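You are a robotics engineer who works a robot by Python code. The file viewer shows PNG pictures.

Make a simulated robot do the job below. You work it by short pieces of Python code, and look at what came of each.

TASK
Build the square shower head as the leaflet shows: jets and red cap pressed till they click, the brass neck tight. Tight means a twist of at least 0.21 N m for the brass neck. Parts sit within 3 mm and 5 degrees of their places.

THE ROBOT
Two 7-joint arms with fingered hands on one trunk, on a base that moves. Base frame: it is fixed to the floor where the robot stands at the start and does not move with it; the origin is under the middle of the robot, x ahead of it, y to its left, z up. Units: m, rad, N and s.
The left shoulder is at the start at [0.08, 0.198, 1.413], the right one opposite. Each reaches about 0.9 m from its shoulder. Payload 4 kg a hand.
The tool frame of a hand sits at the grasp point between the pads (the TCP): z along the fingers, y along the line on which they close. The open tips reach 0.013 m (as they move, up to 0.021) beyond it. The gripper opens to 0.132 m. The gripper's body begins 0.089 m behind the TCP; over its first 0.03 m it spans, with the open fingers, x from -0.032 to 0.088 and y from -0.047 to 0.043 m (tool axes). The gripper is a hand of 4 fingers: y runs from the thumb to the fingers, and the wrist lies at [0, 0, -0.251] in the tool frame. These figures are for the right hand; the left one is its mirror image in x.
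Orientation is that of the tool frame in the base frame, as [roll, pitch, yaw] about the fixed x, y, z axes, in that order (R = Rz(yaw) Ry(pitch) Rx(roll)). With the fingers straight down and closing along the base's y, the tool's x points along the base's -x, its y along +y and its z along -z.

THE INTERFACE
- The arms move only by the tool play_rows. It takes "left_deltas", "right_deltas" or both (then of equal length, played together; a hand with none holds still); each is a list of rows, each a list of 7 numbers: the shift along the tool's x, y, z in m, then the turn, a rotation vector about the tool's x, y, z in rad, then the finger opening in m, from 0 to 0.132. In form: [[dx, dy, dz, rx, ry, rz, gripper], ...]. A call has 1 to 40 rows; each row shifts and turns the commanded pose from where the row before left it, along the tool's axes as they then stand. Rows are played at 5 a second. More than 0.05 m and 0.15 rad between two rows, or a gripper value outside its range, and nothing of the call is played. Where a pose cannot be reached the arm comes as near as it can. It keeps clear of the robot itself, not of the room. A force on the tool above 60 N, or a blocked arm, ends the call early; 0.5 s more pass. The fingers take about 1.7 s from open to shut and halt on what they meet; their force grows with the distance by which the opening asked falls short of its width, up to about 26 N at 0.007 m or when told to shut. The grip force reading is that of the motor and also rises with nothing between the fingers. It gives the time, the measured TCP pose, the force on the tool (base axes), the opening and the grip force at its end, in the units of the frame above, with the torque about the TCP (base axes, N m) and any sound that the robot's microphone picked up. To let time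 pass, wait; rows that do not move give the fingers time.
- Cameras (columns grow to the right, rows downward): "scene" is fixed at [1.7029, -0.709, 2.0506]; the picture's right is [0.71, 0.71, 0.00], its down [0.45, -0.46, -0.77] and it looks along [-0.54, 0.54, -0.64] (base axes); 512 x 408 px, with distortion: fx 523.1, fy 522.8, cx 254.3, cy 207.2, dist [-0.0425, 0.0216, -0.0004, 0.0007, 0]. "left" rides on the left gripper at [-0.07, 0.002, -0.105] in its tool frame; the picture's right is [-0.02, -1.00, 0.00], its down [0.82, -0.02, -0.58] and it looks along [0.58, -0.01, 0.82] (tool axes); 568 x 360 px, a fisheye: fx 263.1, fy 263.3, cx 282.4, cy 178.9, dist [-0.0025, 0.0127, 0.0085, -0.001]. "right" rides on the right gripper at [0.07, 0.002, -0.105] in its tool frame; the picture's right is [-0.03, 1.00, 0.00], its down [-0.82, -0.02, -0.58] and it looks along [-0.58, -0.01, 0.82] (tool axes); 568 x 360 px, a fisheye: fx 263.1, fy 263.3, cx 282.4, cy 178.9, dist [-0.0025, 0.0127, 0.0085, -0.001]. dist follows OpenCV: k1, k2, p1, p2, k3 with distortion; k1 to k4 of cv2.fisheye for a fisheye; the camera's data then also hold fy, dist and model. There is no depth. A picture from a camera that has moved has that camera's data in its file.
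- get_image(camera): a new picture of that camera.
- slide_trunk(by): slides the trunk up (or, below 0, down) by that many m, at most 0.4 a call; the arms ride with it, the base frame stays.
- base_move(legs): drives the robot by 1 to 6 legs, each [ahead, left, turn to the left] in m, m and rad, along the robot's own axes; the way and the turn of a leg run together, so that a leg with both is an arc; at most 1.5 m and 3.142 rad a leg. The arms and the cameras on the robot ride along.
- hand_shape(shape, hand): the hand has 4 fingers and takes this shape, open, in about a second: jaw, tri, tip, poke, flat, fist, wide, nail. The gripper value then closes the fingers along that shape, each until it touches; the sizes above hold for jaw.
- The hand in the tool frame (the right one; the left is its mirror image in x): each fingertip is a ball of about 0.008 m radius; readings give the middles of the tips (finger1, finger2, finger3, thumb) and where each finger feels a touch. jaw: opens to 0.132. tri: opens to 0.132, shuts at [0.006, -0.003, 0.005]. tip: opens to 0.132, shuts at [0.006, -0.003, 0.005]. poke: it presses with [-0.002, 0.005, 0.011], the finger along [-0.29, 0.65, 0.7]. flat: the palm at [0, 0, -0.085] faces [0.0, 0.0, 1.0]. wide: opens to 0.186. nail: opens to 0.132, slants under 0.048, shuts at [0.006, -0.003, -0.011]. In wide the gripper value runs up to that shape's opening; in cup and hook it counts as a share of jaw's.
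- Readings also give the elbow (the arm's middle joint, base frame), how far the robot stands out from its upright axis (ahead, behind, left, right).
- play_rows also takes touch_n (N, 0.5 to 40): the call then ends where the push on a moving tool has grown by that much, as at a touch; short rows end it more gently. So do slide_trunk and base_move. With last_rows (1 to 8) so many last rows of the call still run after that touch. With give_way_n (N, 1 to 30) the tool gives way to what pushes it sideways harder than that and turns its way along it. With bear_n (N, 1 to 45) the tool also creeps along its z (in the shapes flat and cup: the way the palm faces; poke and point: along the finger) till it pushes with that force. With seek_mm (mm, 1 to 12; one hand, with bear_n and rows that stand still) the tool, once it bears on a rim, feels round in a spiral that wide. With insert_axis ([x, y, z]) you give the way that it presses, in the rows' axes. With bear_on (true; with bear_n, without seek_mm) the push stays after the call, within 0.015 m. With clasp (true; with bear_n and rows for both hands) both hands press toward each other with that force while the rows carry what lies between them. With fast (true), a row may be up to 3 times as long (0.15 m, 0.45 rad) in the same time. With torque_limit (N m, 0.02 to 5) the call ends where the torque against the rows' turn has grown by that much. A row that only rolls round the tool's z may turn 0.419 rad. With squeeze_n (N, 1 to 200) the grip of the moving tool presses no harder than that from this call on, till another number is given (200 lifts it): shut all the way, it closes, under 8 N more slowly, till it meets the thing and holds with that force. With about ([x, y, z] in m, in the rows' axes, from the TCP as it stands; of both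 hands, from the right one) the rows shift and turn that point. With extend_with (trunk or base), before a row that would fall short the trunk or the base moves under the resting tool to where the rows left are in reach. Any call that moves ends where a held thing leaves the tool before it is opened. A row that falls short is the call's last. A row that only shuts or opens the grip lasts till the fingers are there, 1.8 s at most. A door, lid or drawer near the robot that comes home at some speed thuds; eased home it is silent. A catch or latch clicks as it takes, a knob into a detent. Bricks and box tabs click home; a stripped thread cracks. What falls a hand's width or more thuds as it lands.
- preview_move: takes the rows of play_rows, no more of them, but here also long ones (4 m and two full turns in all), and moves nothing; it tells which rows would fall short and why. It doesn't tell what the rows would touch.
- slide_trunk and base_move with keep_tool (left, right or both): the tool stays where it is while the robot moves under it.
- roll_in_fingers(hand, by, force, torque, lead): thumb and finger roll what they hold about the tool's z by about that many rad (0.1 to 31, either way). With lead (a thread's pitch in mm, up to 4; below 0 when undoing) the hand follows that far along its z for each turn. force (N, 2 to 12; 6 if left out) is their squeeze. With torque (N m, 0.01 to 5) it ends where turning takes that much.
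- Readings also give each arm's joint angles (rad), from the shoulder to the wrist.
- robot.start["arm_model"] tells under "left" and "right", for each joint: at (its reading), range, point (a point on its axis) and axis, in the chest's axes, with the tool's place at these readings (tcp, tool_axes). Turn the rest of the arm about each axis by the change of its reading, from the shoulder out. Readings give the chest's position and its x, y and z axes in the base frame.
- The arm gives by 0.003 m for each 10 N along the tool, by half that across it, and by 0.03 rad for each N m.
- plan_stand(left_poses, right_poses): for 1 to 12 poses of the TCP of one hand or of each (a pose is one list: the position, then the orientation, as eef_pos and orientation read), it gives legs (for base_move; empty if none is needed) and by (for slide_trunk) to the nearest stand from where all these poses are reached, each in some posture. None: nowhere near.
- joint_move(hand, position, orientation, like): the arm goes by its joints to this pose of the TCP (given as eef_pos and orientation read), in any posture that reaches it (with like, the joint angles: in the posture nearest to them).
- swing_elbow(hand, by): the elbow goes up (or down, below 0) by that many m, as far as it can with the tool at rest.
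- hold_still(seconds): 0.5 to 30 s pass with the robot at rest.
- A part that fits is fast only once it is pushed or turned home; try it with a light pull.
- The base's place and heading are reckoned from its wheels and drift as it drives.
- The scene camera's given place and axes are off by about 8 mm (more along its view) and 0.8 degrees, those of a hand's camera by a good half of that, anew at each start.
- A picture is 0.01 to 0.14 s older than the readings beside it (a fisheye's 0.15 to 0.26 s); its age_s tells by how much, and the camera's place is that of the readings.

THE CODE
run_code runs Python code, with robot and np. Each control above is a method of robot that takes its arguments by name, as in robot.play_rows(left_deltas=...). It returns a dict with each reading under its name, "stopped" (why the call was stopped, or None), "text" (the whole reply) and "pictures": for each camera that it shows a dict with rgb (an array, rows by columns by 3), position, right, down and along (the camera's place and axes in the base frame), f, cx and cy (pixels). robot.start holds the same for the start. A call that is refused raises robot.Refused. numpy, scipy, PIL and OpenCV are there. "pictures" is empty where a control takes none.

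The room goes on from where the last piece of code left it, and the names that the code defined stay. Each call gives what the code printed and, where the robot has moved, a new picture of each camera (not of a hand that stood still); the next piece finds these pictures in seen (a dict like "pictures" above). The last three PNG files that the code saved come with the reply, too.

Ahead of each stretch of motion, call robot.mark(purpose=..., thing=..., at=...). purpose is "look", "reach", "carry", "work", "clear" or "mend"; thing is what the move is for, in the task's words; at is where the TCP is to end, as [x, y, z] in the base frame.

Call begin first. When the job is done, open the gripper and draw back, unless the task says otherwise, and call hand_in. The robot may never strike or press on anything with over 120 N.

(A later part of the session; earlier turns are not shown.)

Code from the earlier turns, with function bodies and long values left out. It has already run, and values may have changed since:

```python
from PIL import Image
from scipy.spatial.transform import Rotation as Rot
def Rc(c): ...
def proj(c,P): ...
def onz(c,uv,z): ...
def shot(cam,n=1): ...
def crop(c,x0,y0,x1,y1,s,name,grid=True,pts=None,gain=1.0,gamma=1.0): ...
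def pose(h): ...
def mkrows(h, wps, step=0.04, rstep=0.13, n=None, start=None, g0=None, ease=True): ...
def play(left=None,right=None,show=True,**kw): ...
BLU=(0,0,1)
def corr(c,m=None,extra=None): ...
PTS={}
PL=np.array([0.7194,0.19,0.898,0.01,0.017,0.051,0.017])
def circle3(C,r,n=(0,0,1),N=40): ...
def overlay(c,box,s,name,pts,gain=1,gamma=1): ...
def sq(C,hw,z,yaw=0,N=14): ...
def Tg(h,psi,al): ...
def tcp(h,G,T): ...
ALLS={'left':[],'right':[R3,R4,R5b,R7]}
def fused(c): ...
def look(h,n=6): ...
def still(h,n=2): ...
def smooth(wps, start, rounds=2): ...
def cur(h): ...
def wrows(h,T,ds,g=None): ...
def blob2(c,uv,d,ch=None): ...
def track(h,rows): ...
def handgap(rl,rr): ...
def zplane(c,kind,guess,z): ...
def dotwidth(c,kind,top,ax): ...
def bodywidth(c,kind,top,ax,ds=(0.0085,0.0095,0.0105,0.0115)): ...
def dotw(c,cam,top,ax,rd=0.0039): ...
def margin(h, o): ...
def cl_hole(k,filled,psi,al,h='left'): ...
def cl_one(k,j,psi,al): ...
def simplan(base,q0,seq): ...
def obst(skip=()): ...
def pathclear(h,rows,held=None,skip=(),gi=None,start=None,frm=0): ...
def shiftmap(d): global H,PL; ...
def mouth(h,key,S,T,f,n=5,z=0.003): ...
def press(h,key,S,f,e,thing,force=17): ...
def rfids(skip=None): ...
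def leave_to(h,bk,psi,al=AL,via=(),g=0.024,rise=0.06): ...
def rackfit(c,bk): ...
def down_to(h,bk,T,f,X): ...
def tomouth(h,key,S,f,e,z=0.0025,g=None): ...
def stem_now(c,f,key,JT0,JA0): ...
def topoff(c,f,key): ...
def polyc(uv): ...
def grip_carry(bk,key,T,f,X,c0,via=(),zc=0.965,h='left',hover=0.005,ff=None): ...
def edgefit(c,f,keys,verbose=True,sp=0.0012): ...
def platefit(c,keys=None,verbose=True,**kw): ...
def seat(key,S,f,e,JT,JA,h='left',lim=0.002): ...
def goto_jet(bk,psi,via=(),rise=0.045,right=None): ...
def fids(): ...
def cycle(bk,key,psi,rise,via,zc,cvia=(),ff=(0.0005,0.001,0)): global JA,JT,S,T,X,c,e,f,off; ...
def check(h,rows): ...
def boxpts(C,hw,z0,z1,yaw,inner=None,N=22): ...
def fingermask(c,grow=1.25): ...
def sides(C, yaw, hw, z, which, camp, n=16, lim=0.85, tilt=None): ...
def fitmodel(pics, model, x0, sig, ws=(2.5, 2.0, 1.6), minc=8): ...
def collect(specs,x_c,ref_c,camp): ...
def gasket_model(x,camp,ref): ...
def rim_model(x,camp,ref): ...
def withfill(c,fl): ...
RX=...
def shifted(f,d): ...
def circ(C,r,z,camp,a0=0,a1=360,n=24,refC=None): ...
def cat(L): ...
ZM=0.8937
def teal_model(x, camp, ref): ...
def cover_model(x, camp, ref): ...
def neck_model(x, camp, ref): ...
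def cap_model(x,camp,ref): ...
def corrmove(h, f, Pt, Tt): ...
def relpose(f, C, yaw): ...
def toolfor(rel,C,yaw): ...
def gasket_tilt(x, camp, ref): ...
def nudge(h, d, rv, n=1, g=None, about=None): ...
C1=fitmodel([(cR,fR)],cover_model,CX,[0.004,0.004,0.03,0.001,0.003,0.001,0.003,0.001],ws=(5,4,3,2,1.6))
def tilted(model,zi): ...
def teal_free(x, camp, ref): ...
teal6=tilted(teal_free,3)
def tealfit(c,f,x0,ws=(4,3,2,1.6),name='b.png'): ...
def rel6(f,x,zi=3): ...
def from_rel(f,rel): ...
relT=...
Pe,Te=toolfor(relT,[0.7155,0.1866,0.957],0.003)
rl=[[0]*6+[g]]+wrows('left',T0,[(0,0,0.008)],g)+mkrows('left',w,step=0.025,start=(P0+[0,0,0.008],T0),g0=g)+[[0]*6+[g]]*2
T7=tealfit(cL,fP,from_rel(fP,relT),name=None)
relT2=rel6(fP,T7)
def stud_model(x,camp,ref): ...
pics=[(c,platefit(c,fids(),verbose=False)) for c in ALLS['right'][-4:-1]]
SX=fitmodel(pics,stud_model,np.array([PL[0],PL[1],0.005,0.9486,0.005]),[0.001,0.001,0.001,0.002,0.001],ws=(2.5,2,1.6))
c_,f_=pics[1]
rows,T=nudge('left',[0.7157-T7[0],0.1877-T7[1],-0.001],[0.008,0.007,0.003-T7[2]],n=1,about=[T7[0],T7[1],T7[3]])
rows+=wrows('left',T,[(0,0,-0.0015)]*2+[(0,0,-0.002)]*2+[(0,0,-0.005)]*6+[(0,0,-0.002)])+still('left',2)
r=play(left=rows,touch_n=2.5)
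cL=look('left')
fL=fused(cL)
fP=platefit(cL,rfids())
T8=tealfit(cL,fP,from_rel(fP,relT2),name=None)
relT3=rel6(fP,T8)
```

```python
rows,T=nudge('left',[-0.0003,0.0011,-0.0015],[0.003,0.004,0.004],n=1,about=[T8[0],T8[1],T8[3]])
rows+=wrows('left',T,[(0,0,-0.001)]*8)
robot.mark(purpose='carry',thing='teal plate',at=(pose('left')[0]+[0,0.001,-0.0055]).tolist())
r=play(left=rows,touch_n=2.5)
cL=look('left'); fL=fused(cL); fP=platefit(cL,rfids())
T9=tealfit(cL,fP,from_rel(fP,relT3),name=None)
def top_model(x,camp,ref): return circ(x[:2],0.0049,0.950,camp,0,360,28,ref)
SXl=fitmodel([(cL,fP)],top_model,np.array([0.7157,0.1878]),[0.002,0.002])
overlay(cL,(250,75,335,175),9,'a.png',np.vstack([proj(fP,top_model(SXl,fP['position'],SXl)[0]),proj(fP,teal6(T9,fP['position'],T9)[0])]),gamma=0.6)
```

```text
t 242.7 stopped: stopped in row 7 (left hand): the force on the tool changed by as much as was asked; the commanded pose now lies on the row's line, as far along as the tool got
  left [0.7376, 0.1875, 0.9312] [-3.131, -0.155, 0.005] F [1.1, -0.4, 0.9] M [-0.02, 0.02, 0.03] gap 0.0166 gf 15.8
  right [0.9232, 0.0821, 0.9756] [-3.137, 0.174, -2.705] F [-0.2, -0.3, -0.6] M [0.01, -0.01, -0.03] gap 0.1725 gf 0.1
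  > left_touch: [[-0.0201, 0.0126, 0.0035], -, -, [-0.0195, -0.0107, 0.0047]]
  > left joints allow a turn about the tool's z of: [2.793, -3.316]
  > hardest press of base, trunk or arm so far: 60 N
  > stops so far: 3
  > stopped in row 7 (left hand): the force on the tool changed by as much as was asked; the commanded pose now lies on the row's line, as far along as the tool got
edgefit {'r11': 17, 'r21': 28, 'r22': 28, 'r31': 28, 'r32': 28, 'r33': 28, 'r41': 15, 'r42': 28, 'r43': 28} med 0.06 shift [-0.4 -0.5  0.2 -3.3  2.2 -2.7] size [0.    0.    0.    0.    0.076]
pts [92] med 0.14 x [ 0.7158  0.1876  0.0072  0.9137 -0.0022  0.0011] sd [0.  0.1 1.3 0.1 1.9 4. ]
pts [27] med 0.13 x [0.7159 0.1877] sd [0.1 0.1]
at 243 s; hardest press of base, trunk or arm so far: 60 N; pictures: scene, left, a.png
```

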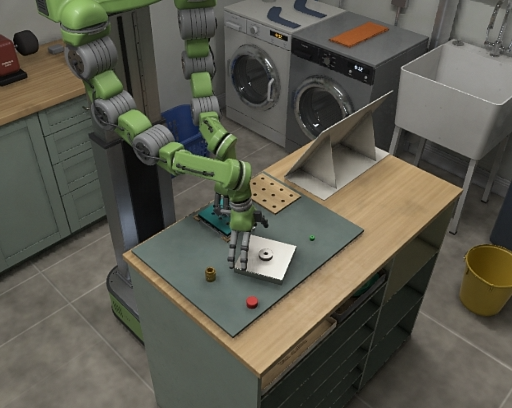

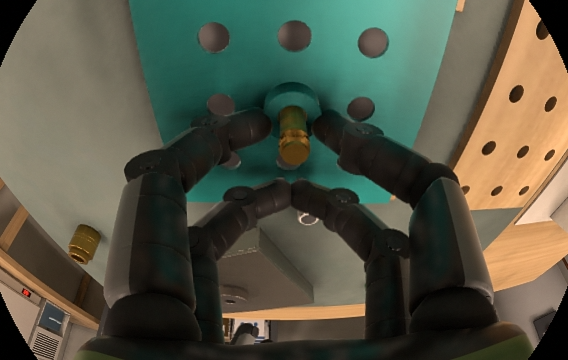

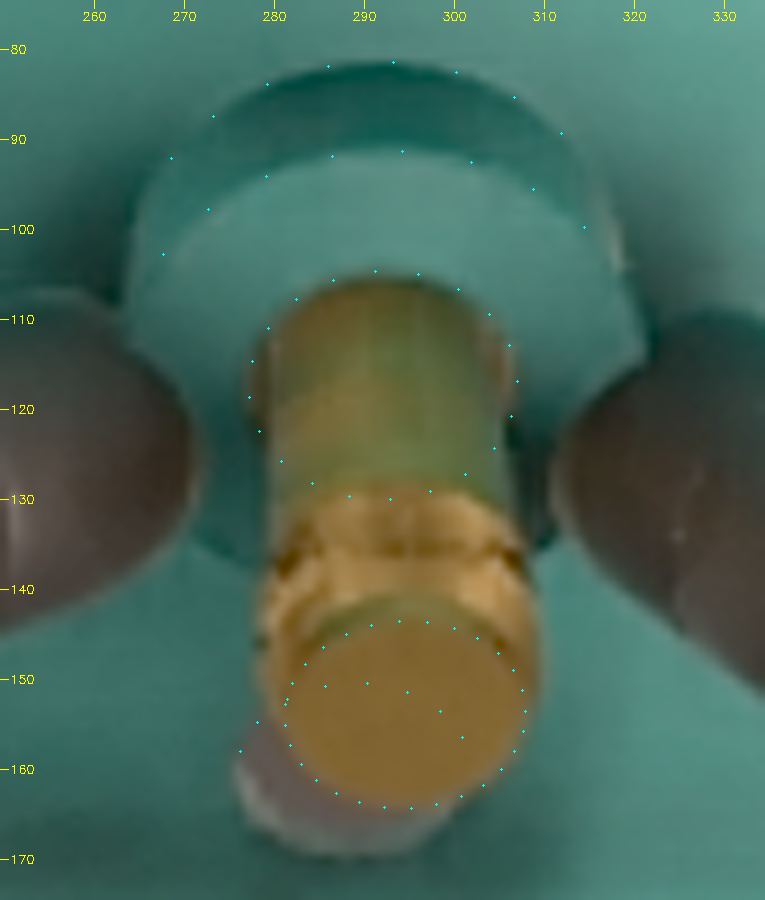

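```python
def cyl_model(x,camp,ref): return cat([circ(x[:2],x[2],ZM,camp,-75,75,12,ref),circ(x[:2],x[2],x[3],camp,0,360,24,ref)])
c_=[c for c in ALLS['left'] if abs(c['P'][2]-0.917)<0.002 and abs(c['P'][0]-0.9034)<0.002][0]; f_=fused(c_); f_=shifted(f_,np.array([0,0,0.8957-0.8952]))
GrX=fitmodel([(c_,f_)],cyl_model,np.array([0.9783,0.3075,0.007,0.9046]),[0.003,0.003,0.002,0.003],ws=(4,3,2,1.6))
u,v=proj(f_,[GrX[0],GrX[1],0.9])[0].astype(int); overlay(c_,(u-25,v-25,u+25,v+25),12,'a.png',proj(f_,cyl_model(GrX,f_['position'],GrX)[0]),gamma=0.7)
c_=ALLS['left'][58]; f_=platefit(c_,fids(),verbose=False)
WX=fitmodel([(c_,f_)],cyl_model,np.array([0.8133,0.203,0.007,0.906]),[0.003,0.003,0.002,0.003],ws=(4,3,2,1.6))
u,v=proj(f_,[WX[0],WX[1],0.9])[0].astype(int); overlay(c_,(u-35,v-35,u+35,v+35),9,'b.png',proj(f_,cyl_model(WX,f_['position'],WX)[0]),gamma=0.7)
P0,T0=pose('left'); Tl=Tg('left',180,20); Ph=tcp('left',[GrX[0],GrX[1],0.9035+0.022],Tl)
w=smooth([(P0+[0,0,0.048],T0,0.03),(np.array([0.80,0.29,0.985]),Tg('left',180,13),0.03),(np.array([0.93,0.32,0.97]),Tl,0.024),(Ph,Tl,0.024)],(P0,T0,0.03))
rl=[[0]*6+[0.03]]*2+mkrows('left',w,step=0.035,g0=0.03)+[[0]*6+[0.024]]*2
n=len(rl); Tc=Tg('right',180+np.degrees(C1[2]),10); Pc=np.array([C1[0],C1[1],0.935])
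k=n-7; rr=[[0]*6+[0.172]]*k+mkrows('right',smooth([(Pc+[-0.002,-0.008,0.02],Tc,0.172),(Pc,Tc,0.172)],cur('right')),n=5)+[[0]*6+[0.172]]*2
print(check('left',rl),check('right',rr),handgap(rl,rr)); print([np.round(p,3).tolist() for p,t,_ in track('left',rl)])
```

```text
pts [20] med 0.1 x [0.9782 0.3085 0.0081 0.9043] sd [0.4 0.3 0.2 0.3]
pts [34] med 0.14 x [0.8117 0.2048 0.0078 0.9058] sd [0.1 0.1 0.1 0.2]
16 rows; every row is in reach | q end [-0.14  0.61  0.28  0.74  0.39 -1.51 -0.98] nearest link point [0.054 0.204] max|q6| 2.30 err 0.0000
16 rows; every row is in reach | q end [-0.22  0.59  0.39  0.63  2.65  1.73  0.82] nearest link point [0.142 0.189] max|q6| 1.96 err 0.0000
True True [0.07 0.07 0.07 0.07 0.05 0.05 0.05 0.05 0.04 0.04 0.03 0.02 0.02 0.02
 0.02 0.02]
[[0.738, 0.188, 0.931], [0.738, 0.188, 0.931], [0.738, 0.188, 0.947], [0.746, 0.201, 0.974], [0.762, 0.227, 0.981], [0.779, 0.255, 0.983], [0.799, 0.28, 0.984], [0.827, 0.296, 0.982], [0.858, 0.303, 0.978], [0.889, 0.311, 0.975], [0.92, 0.316, 0.969], [0.951, 0.316, 0.958], [0.979, 0.311, 0.944], [0.993, 0.308, 0.936], [0.993, 0.308, 0.936], [0.993, 0.308, 0.936]]
at 243 s; hardest press of base, trunk or arm so far: 60 N; pictures: scene, a.png, b.png
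```

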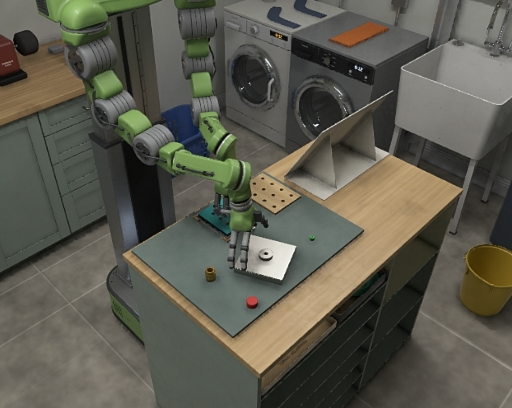

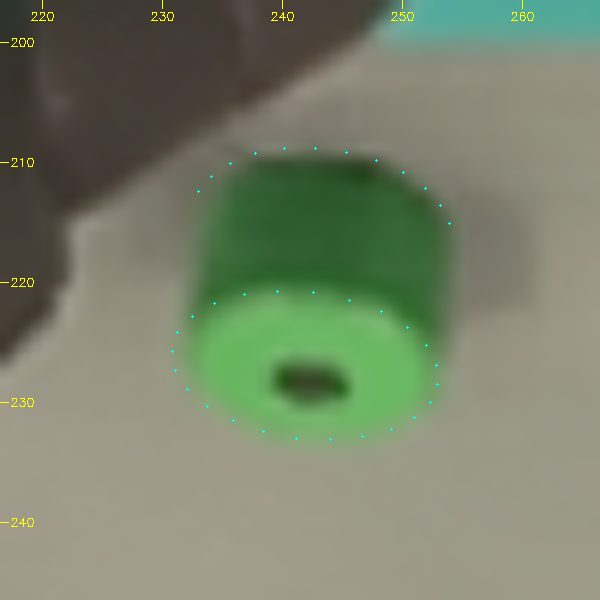

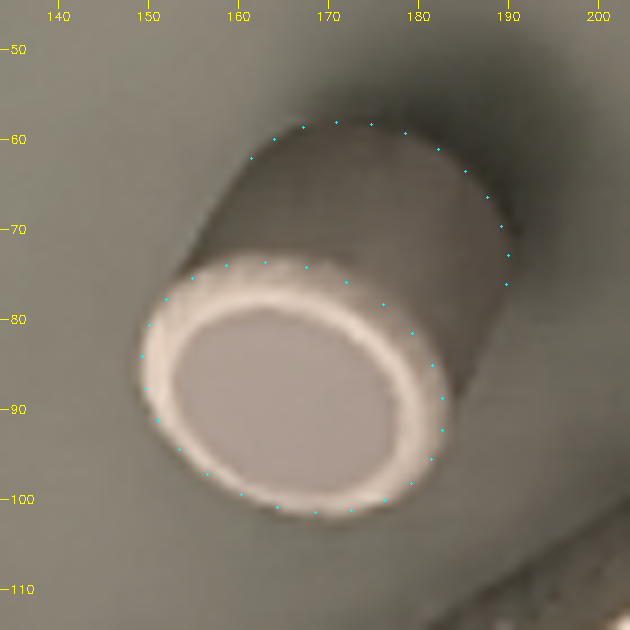

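```python
Ph=np.array([0.95,0.355,0.975])
w=smooth([(P0+[0,0,0.048],T0,0.03),(np.array([0.80,0.30,0.985]),Tg('left',180,13),0.03),(Ph,Tl,0.024)],(P0,T0,0.03))
rl=[[0]*6+[0.03]]*2+mkrows('left',w,step=0.035,g0=0.03)+[[0]*6+[0.024]]*2
n=len(rl); k=n-6; rr=[[0]*6+[0.172]]*k+mkrows('right',smooth([(Pc+[-0.002,-0.008,0.02],Tc,0.172),(Pc,Tc,0.172)],cur('right')),n=4)+[[0]*6+[0.172]]*2
print(check('left',rl),check('right',rr),handgap(rl,rr)); print([np.round(p,3).tolist() for p,t,_ in track('right',rr)][-6:])
robot.mark(purpose='clear',thing='teal plate (left hand lets go); the right hand reaches for the cover',at=Ph.tolist())
r=play(left=rl,right=rr); print(r['right_fingertips'])
cR=look('right'); fR=fused(cR); cS=shot('scene',6)
C2=fitmodel([(cR,fR)],cover_model,np.r_[C1[:3],0.075,C1[4:]],[0.004,0.004,0.03,0.0001,0.003,0.001,0.003,0.001],ws=(5,4,3,2,1.6)); print(fR['P'])
overlay(cR,(0,0,568,360),2.4,'a.png',proj(fR,cover_model(C2,fR['position'],C2)[0]))
crop(cS,180,185,290,260,9,'b.png')
```

```text
15 rows; every row is in reach | q end [-0.06  0.33  0.5   1.01  0.54 -1.8  -0.95] nearest link point [0.05  0.205] max|q6| 2.30 err 0.0000
15 rows; every row is in reach | q end [-0.22  0.59  0.39  0.64  2.65  1.73  0.82] nearest link point [0.142 0.189] max|q6| 1.96 err 0.0000
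True True [0.07 0.07 0.07 0.07 0.05 0.05 0.05 0.06 0.06 0.06 0.05 0.05 0.05 0.05
 0.05]
[[0.927, 0.092, 0.971], [0.934, 0.11, 0.96], [0.94, 0.126, 0.945], [0.942, 0.131, 0.935], [0.942, 0.131, 0.935], [0.942, 0.131, 0.935]]
t 246.9 stopped: None
  left [0.9498, 0.3569, 0.9747] [3.135, -0.348, -0.002] F [1.3, -0.1, -0.5] M [0.0, 0.03, 0.02] gap 0.0239 gf 0.1
  right [0.9416, 0.1324, 0.9349] [-3.141, 0.174, -2.706] F [0.1, 0.0, 0.2] M [0.0, 0.0, -0.04] gap 0.1726 gf 0.0
  > left_mean force: [0.62, -0.15, -0.17]
  > right_mean force: [0.06, 0.07, -0.41]
  > left joints allow a turn about the tool's z of: [2.094, -4.014]
  > right joints allow a turn about the tool's z of: [2.094, -3.84]
  > hardest press of base, trunk or arm so far: 60 N
  > stops so far: 3
[[0.0184, 0.0941, -0.0078], [-0.0186, 0.0939, -0.0086], [-0.0175, -0.0937, -0.0085], [0.0176, -0.0946, -0.0096]]
pts [106] med 0.13 x [0.9423 0.1301 0.4355 0.075  0.9158 0.021  0.9276 0.0064] sd [0.1 0.1 1.1 0.1 0.2 0.1 0.2 0.1]
[0.9415148  0.1321993  0.93456721]
at 247 s; hardest press of base, trunk or arm so far: 60 N; pictures: scene, right, left, a.png, b.png
```

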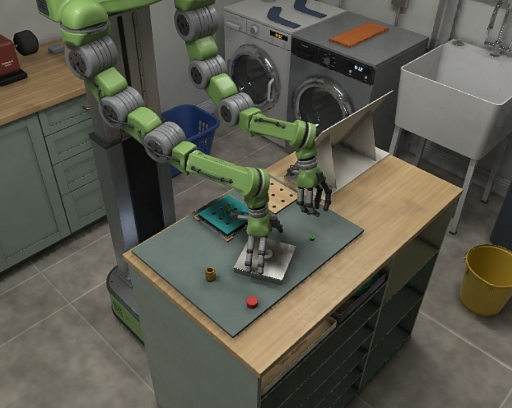

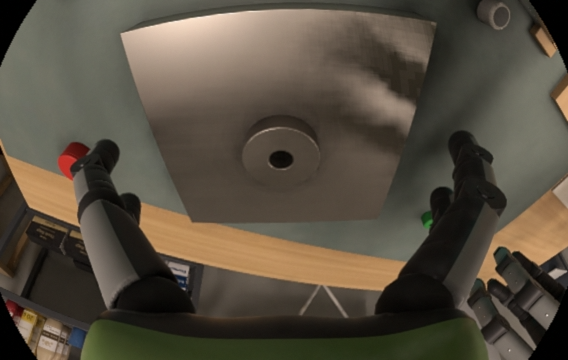

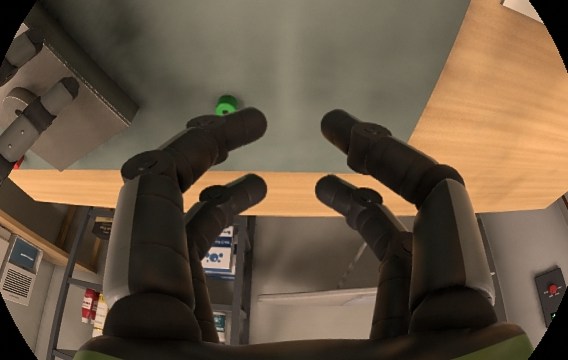

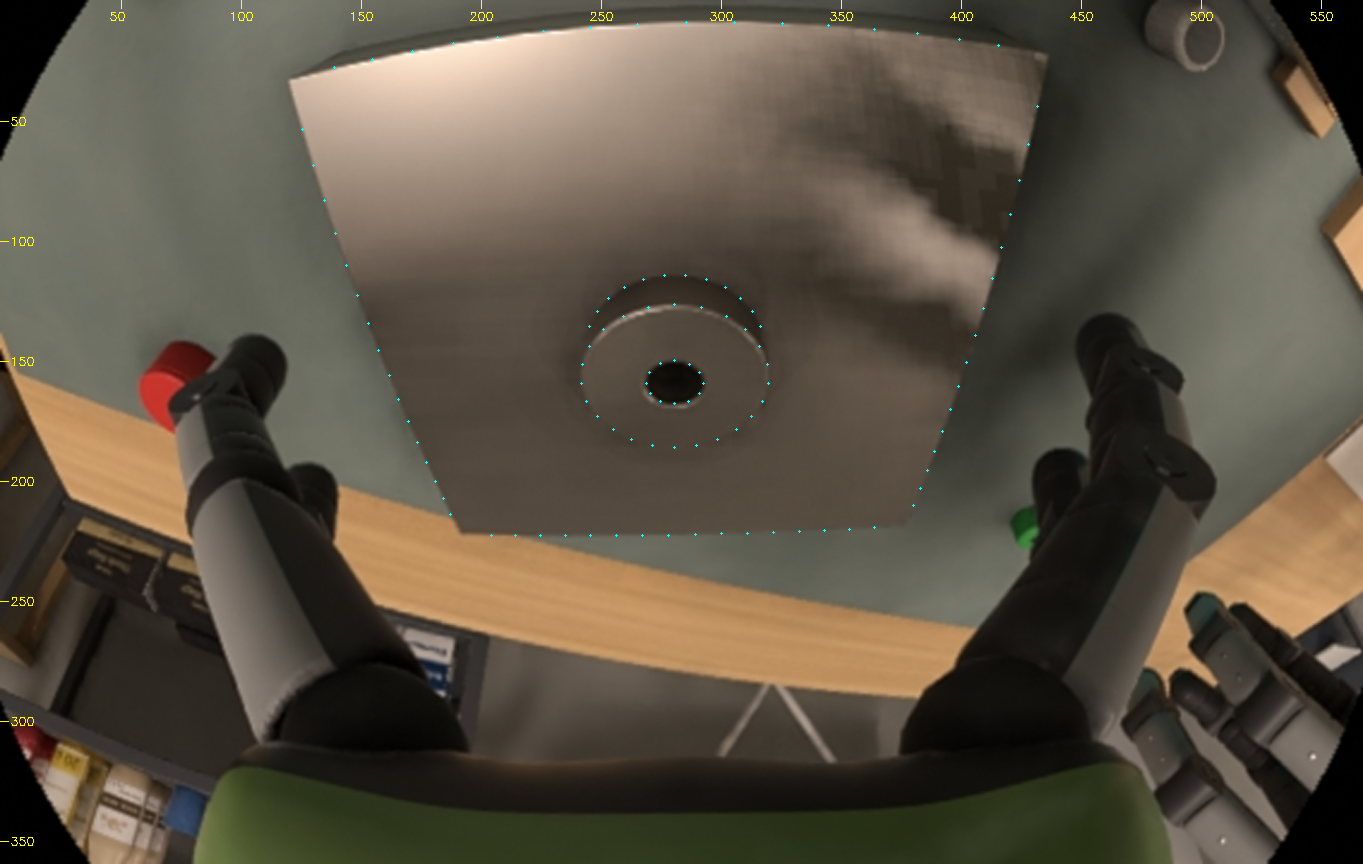

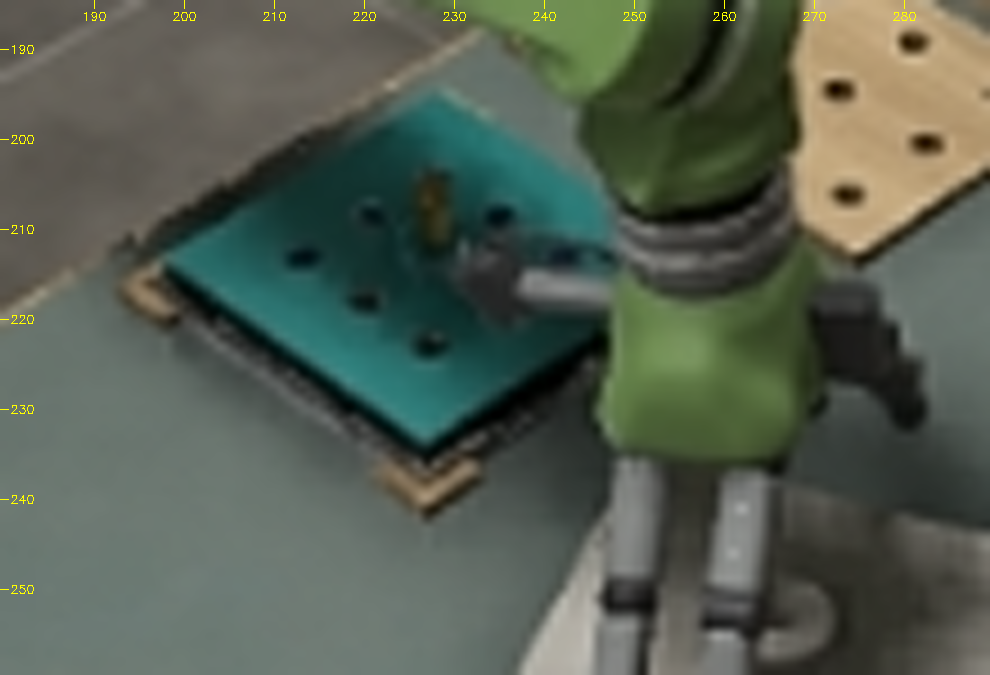

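```python
Pt=np.array([C2[0],C2[1],C2[4]-0.0068]); Tt=Tg('right',180+np.degrees(C2[2]),10)
P,T=corrmove('right',fR,Pt,Tt)
rr=mkrows('right',[(P,T,0.166)],n=3,ease=False)+[[0]*6+[0.166]]
print(check('right',rr))
robot.mark(purpose='reach',thing='cover',at=Pt.tolist())
r=play(right=rr+[[0]*6+[0.136]]*3,squeeze_n=22); print(r['right_fingertips'])
cR=look('right'); fR=fused(cR)
def cover_free(x,camp,ref):
    full=lambda y:np.array([y[0],y[1],y[2],0.075,y[3],0.021,y[3]+0.0118,0.0064])
    x=full(x); ref=full(ref); sp=lambda y:[(y[3],y[4],'all')]
    return cat([collect((sp(x),sp(ref)),x[:3],ref[:3],camp),circ(x[:2],x[5],x[6],camp,-90,90,16,ref),circ(x[:2],x[5],x[4],camp,-60,60,12,ref),circ(x[:2],x[7],x[6],camp,-90,90,10,ref)])
cover6=tilted(cover_free,3)
def coverfit(c,f,x0,ws=(4,3,2,1.6),name='a.png',extra=None):
    x=fitmodel([(c,f)],cover6,np.array(x0,float),[0.004,0.004,0.04,0.004,0.03,0.03],ws=ws); p=cover6(x,f['position'],x)[0]
    if name: overlay(c,(0,0,568,360),2.4,name,proj(f,p if extra is None else np.vstack([p,extra])))
    return x
C3=coverfit(cR,fR,[C2[0],C2[1],C2[2],C2[4],0,0]); relC=rel6(fR,C3); print(relC[0],fR['P'])
```

```text
4 rows; every row is in reach | q end [-0.22  0.62  0.31  0.61  2.69  1.63  0.86] nearest link point [0.17  0.177] max|q6| 1.70 err 0.0000
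True
t 249.1 stopped: None
  left [0.9497, 0.3569, 0.9746] [3.135, -0.347, -0.003] F [0.1, -0.3, -0.6] M [0.01, 0.01, -0.03] gap 0.0239 gf 0.0
  right [0.9422, 0.1298, 0.9106] [-3.141, 0.176, -2.706] F [-1.0, 1.2, 2.6] M [0.0, 0.0, -0.01] gap 0.1481 gf 21.7
  > left_mean force: [0.1, -0.01, 0.15]
  > right_mean force: [-0.14, 0.19, 1.25]
  > right_touch: [[0.0187, 0.0752, -0.0091], [-0.0185, 0.0749, -0.0022], [-0.0184, -0.0753, -0.0023], [0.0174, -0.075, -0.0077]]
  > right joints allow a turn about the tool's z of: [2.094, -3.84]
  > hardest press of base, trunk or arm so far: 60 N
  > stops so far: 3
[[0.0181, 0.0808, 0.0], [-0.0186, 0.0813, 0.0014], [-0.0166, -0.0794, 0.0015], [0.0172, -0.0798, 0.0005]]
pts [81] med 0.1 x [9.420e-01 1.297e-01 4.363e-01 9.166e-01 3.000e-04 1.200e-03] sd [0.1 0.1 1.  0.1 1.3 1.1]
[-0.00068045 -0.00032992 -0.00643357] [0.94224256 0.13014421 0.91012178]
at 249 s; hardest press of base, trunk or arm so far: 60 N; pictures: scene, right, a.png
```

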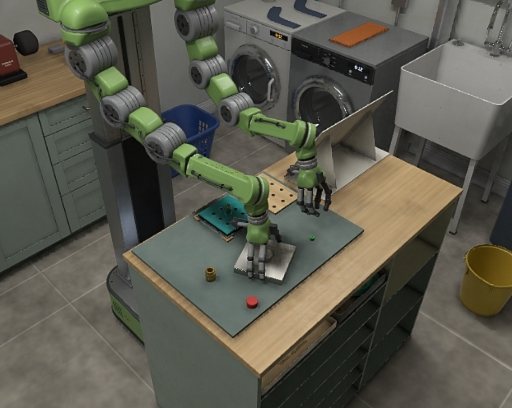

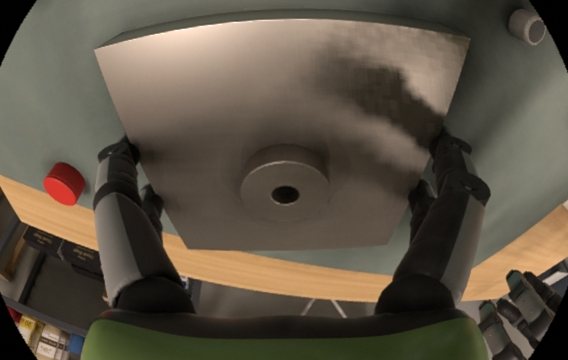

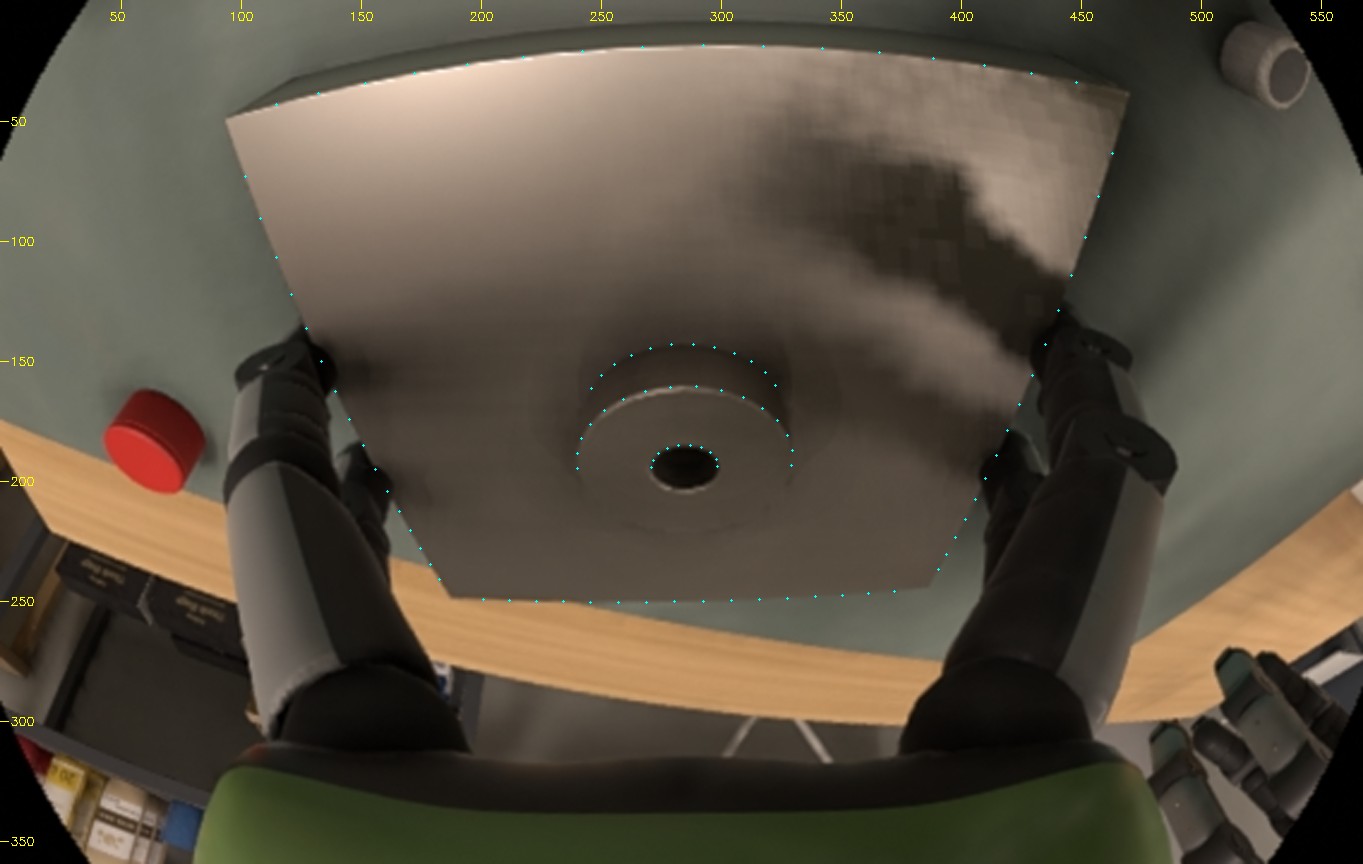

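```python
gp=[c for c in ALLS['right'] if abs(c['P'][0]-0.716)<0.002 and abs(c['P'][1]-0.1877)<0.002]
for c in gp:
    a=platefit(c,fids(),verbose=False); b=platefit(c,rfids()); print('rack-jets',((b['P']-a['P'])*1000).round(1),(Rot.from_matrix(b['T']@a['T'].T).as_rotvec()*1000).round(1))
P0,T0=pose('right'); Pe,Te=toolfor(relC,[0.7154,0.1866,0.958],0.004); g=0.136
zc=0.992-(C3[3]-P0[2])
w=smooth([(P0+[0,0,0.045],T0,g),(np.array([0.895,0.14,zc]),T0,g),(np.r_[Pe[:2],zc-0.003],Te,g),(Pe,Te,g)],(P0+[0,0,0.008],T0,g))
rr=wrows('right',T0,[(0,0,0.008)],g)+mkrows('right',w,step=0.025,start=(P0+[0,0,0.008],T0),g0=g)+[[0]*6+[g]]*2
print(check('right',rr),handgap(still('left',len(rr)),rr)); print([np.round(p+t@relC[0]-[0,0,0.022],3).tolist() for p,t,_ in track('right',rr)])
```

```text
edgefit {'r11': 28, 'r12': 28, 'r21': 28, 'r22': 28, 'r23': 28, 'r31': 14, 'r32': 28, 'r33': 28, 'r42': 28, 'r43': 28} med 0.07 shift [ 1.3  0.9 -0.1 -5.  -0.4 -1.4] size [0.    0.    0.    0.    0.047]
rack-jets [ 0.8  1.1 -0.4] [-3.2  0.7 -0. ]
edgefit {'r11': 28, 'r12': 28, 'r21': 28, 'r22': 28, 'r23': 10, 'r31': 13, 'r32': 28, 'r33': 28, 'r42': 28, 'r43': 28} med 0.08 shift [ 1.   1.1  1.5 -3.8 -0.2 -0.1] size [0.    0.    0.    0.    0.049]
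rack-jets [ 0.6  1.2 -0.4] [-2.6 -0.2 -0.8]
edgefit {'r11': 28, 'r12': 15, 'r21': 28, 'r22': 28, 'r31': 7, 'r32': 28, 'r33': 28, 'r42': 28, 'r43': 28} med 0.1 shift [ 0.2  0.3 -0.4 -3.4 -0.2 -0.9] size [0.    0.    0.    0.    0.048]
rack-jets [ 0.7  0.9 -0.1] [-2.7  1.1  0.4]
16 rows; every row is in reach | q end [-0.56 -0.28  0.83  1.39  2.25  2.23  1.3 ] nearest link point [0.07  0.201] max|q6| 2.31 err 0.0000
True [0.08 0.07 0.06 0.06 0.06 0.07 0.06 0.06 0.06 0.07 0.08 0.09 0.11 0.11
 0.11 0.11]
[[0.942, 0.129, 0.903], [0.942, 0.129, 0.915], [0.934, 0.131, 0.938], [0.918, 0.135, 0.956], [0.896, 0.14, 0.964], [0.873, 0.145, 0.969], [0.849, 0.151, 0.97], [0.826, 0.158, 0.969], [0.802, 0.164, 0.969], [0.779, 0.17, 0.969], [0.755, 0.176, 0.968], [0.732, 0.182, 0.964], [0.716, 0.186, 0.948], [0.715, 0.187, 0.936], [0.715, 0.187, 0.936], [0.715, 0.187, 0.936]]
at 249 s; hardest press of base, trunk or arm so far: 60 N; pictures: scene
```

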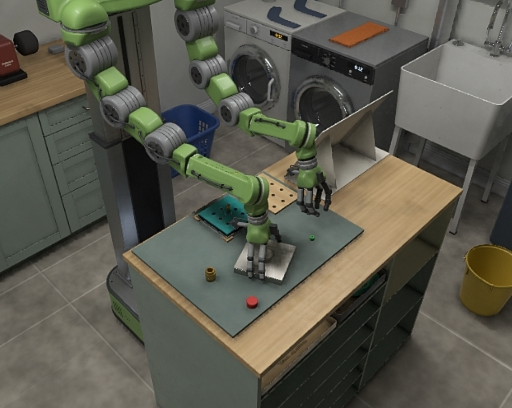

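```python
robot.mark(purpose='carry',thing='cover',at=Pe.tolist())
r=play(right=rr); print(r['right_fingertips'])
dR=np.array([-0.0006,-0.0011,0.0003])
def rackpose(c,verbose=True):
    f=platefit(c,rfids(),verbose=verbose); return corrP(f,np.r_[dR,0.0025,0,0])
def corrP(f,x):
    f2=corr(f,np.zeros(6),x); f2['P']=f['P']+x[:3]; f2['T']=Rot.from_rotvec(x[3:]).as_matrix()@f['T']; return f2
cR=look('right'); fP=rackpose(cR); print(fP['P'])
C4=coverfit(cR,fP,from_rel(fP,relC),extra=np.array([PTS[k] for k in rfids()])); relC2=rel6(fP,C4); print(relC2[0],relC[0])
cS=shot('scene',6); crop(cS,180,175,290,255,9,'b.png')
```

```text
t 252.5 stopped: None
  left [0.9501, 0.3568, 0.9743] [3.135, -0.347, -0.003] F [-0.3, -0.9, -0.7] M [0.02, -0.01, 0.01] gap 0.0239 gf 0.1
  right [0.718, 0.1874, 0.9512] [3.14, 0.169, -3.138] F [-0.3, 0.3, -2.0] M [-0.02, 0.02, 0.02] gap 0.1473 gf 21.8
  > left_mean force: [0.57, 0.13, -0.24]
  > right_mean force: [-0.26, 0.09, -2.72]
  > right_touch: [[0.019, 0.0751, -0.0083], [-0.017, 0.0757, -0.0015], [-0.0177, -0.0749, -0.0017], [0.018, -0.0747, -0.0066]]
  > right joints allow a turn about the tool's z of: [1.745, -4.538]
  > hardest press of base, trunk or arm so far: 60 N
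  > stops so far: 3
[[0.0181, 0.0808, 0.0], [-0.0186, 0.0813, 0.0014], [-0.0166, -0.0794, 0.0015], [0.0172, -0.0798, 0.0005]]
edgefit {'r11': 28, 'r12': 28, 'r21': 28, 'r22': 28, 'r23': 28, 'r31': 10, 'r32': 28, 'r33': 28, 'r41': 9, 'r43': 28} med 0.08 shift [ 0.1  1.1  0.9 -3.6 -2.1 -0.2] size [0.    0.    0.    0.    0.049]
[0.71720123 0.18764262 0.95179645]
pts [78] med 0.12 x [ 0.7169  0.1874  0.0058  0.9573 -0.0011  0.0143] sd [0.1 0.1 1.2 0.1 1.3 1.1]
[-0.00062515 -0.0002402  -0.00552189] [-0.00068045 -0.00032992 -0.00643357]
at 253 s; hardest press of base, trunk or arm so far: 60 N; pictures: scene, right, a.png, b.png
```

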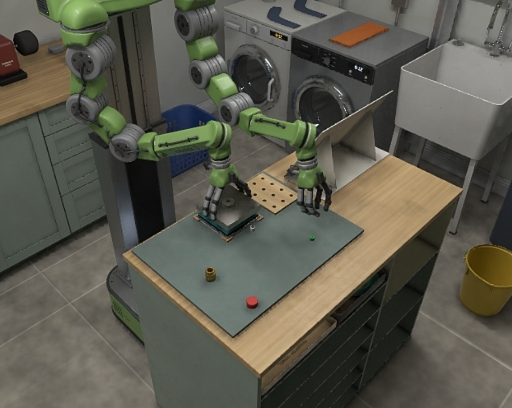

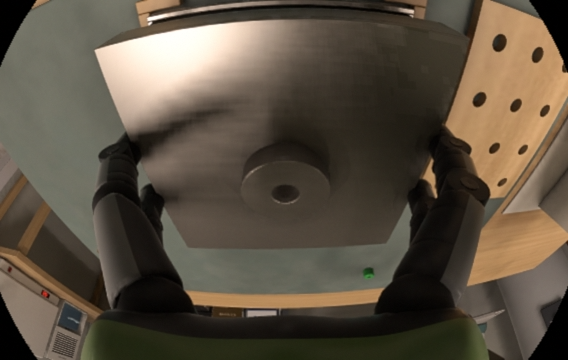

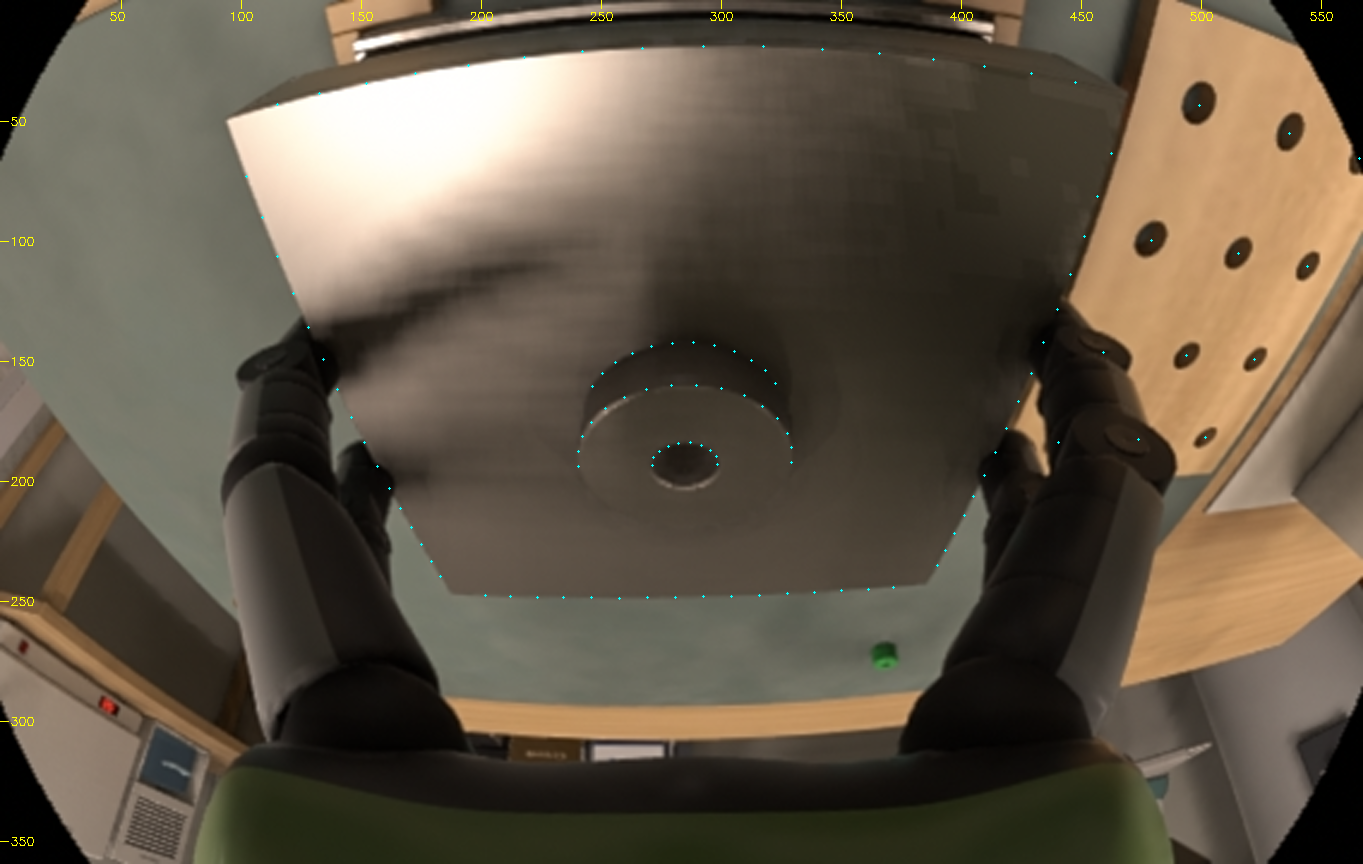

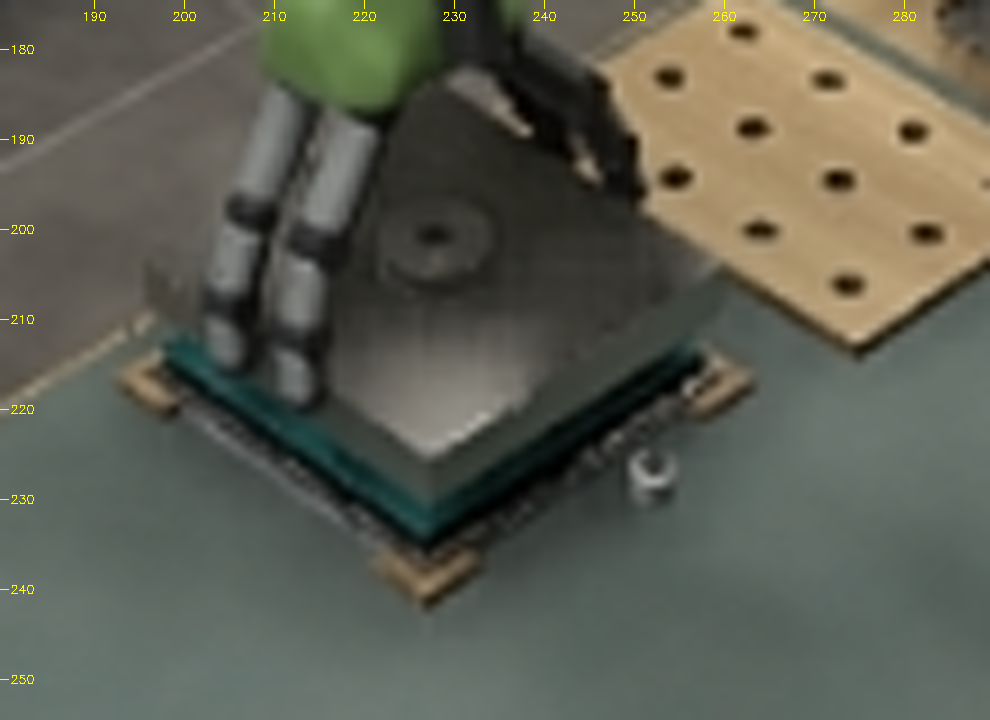

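```python
rim=np.vstack([sq(RX,RX[3],RX[5],RX[2],60),sq(RX,RX[4],RX[5],RX[2],60)]); rim=rim[rim[:,0]<0.66]
crop(cR,125,0,215,40,14,'a0.png'); overlay(cR,(125,0,215,40),14,'a0.png',proj(fP,rim),gamma=0.7); overlay(cR,(345,0,435,40),14,'a1.png',proj(fP,rim),gamma=0.7)
Image.fromarray(np.vstack([np.array(Image.open('a0.png')),np.array(Image.open('a1.png'))])).save('a.png')
c=gp[0]; f=platefit(c,fids(),verbose=False)
overlay(c,(125,5,215,45),14,'a0.png',proj(f,rim),gamma=0.7); overlay(c,(345,5,435,45),14,'a1.png',proj(f,rim),gamma=0.7)
Image.fromarray(np.vstack([np.array(Image.open('a0.png')),np.array(Image.open('a1.png'))])).save('b.png')
Image.open('a.png').save('c.png'); Image.open('b.png').save('d.png')
```

```text
at 253 s; hardest press of base, trunk or arm so far: 60 N; pictures: b.png, c.png, d.png
```

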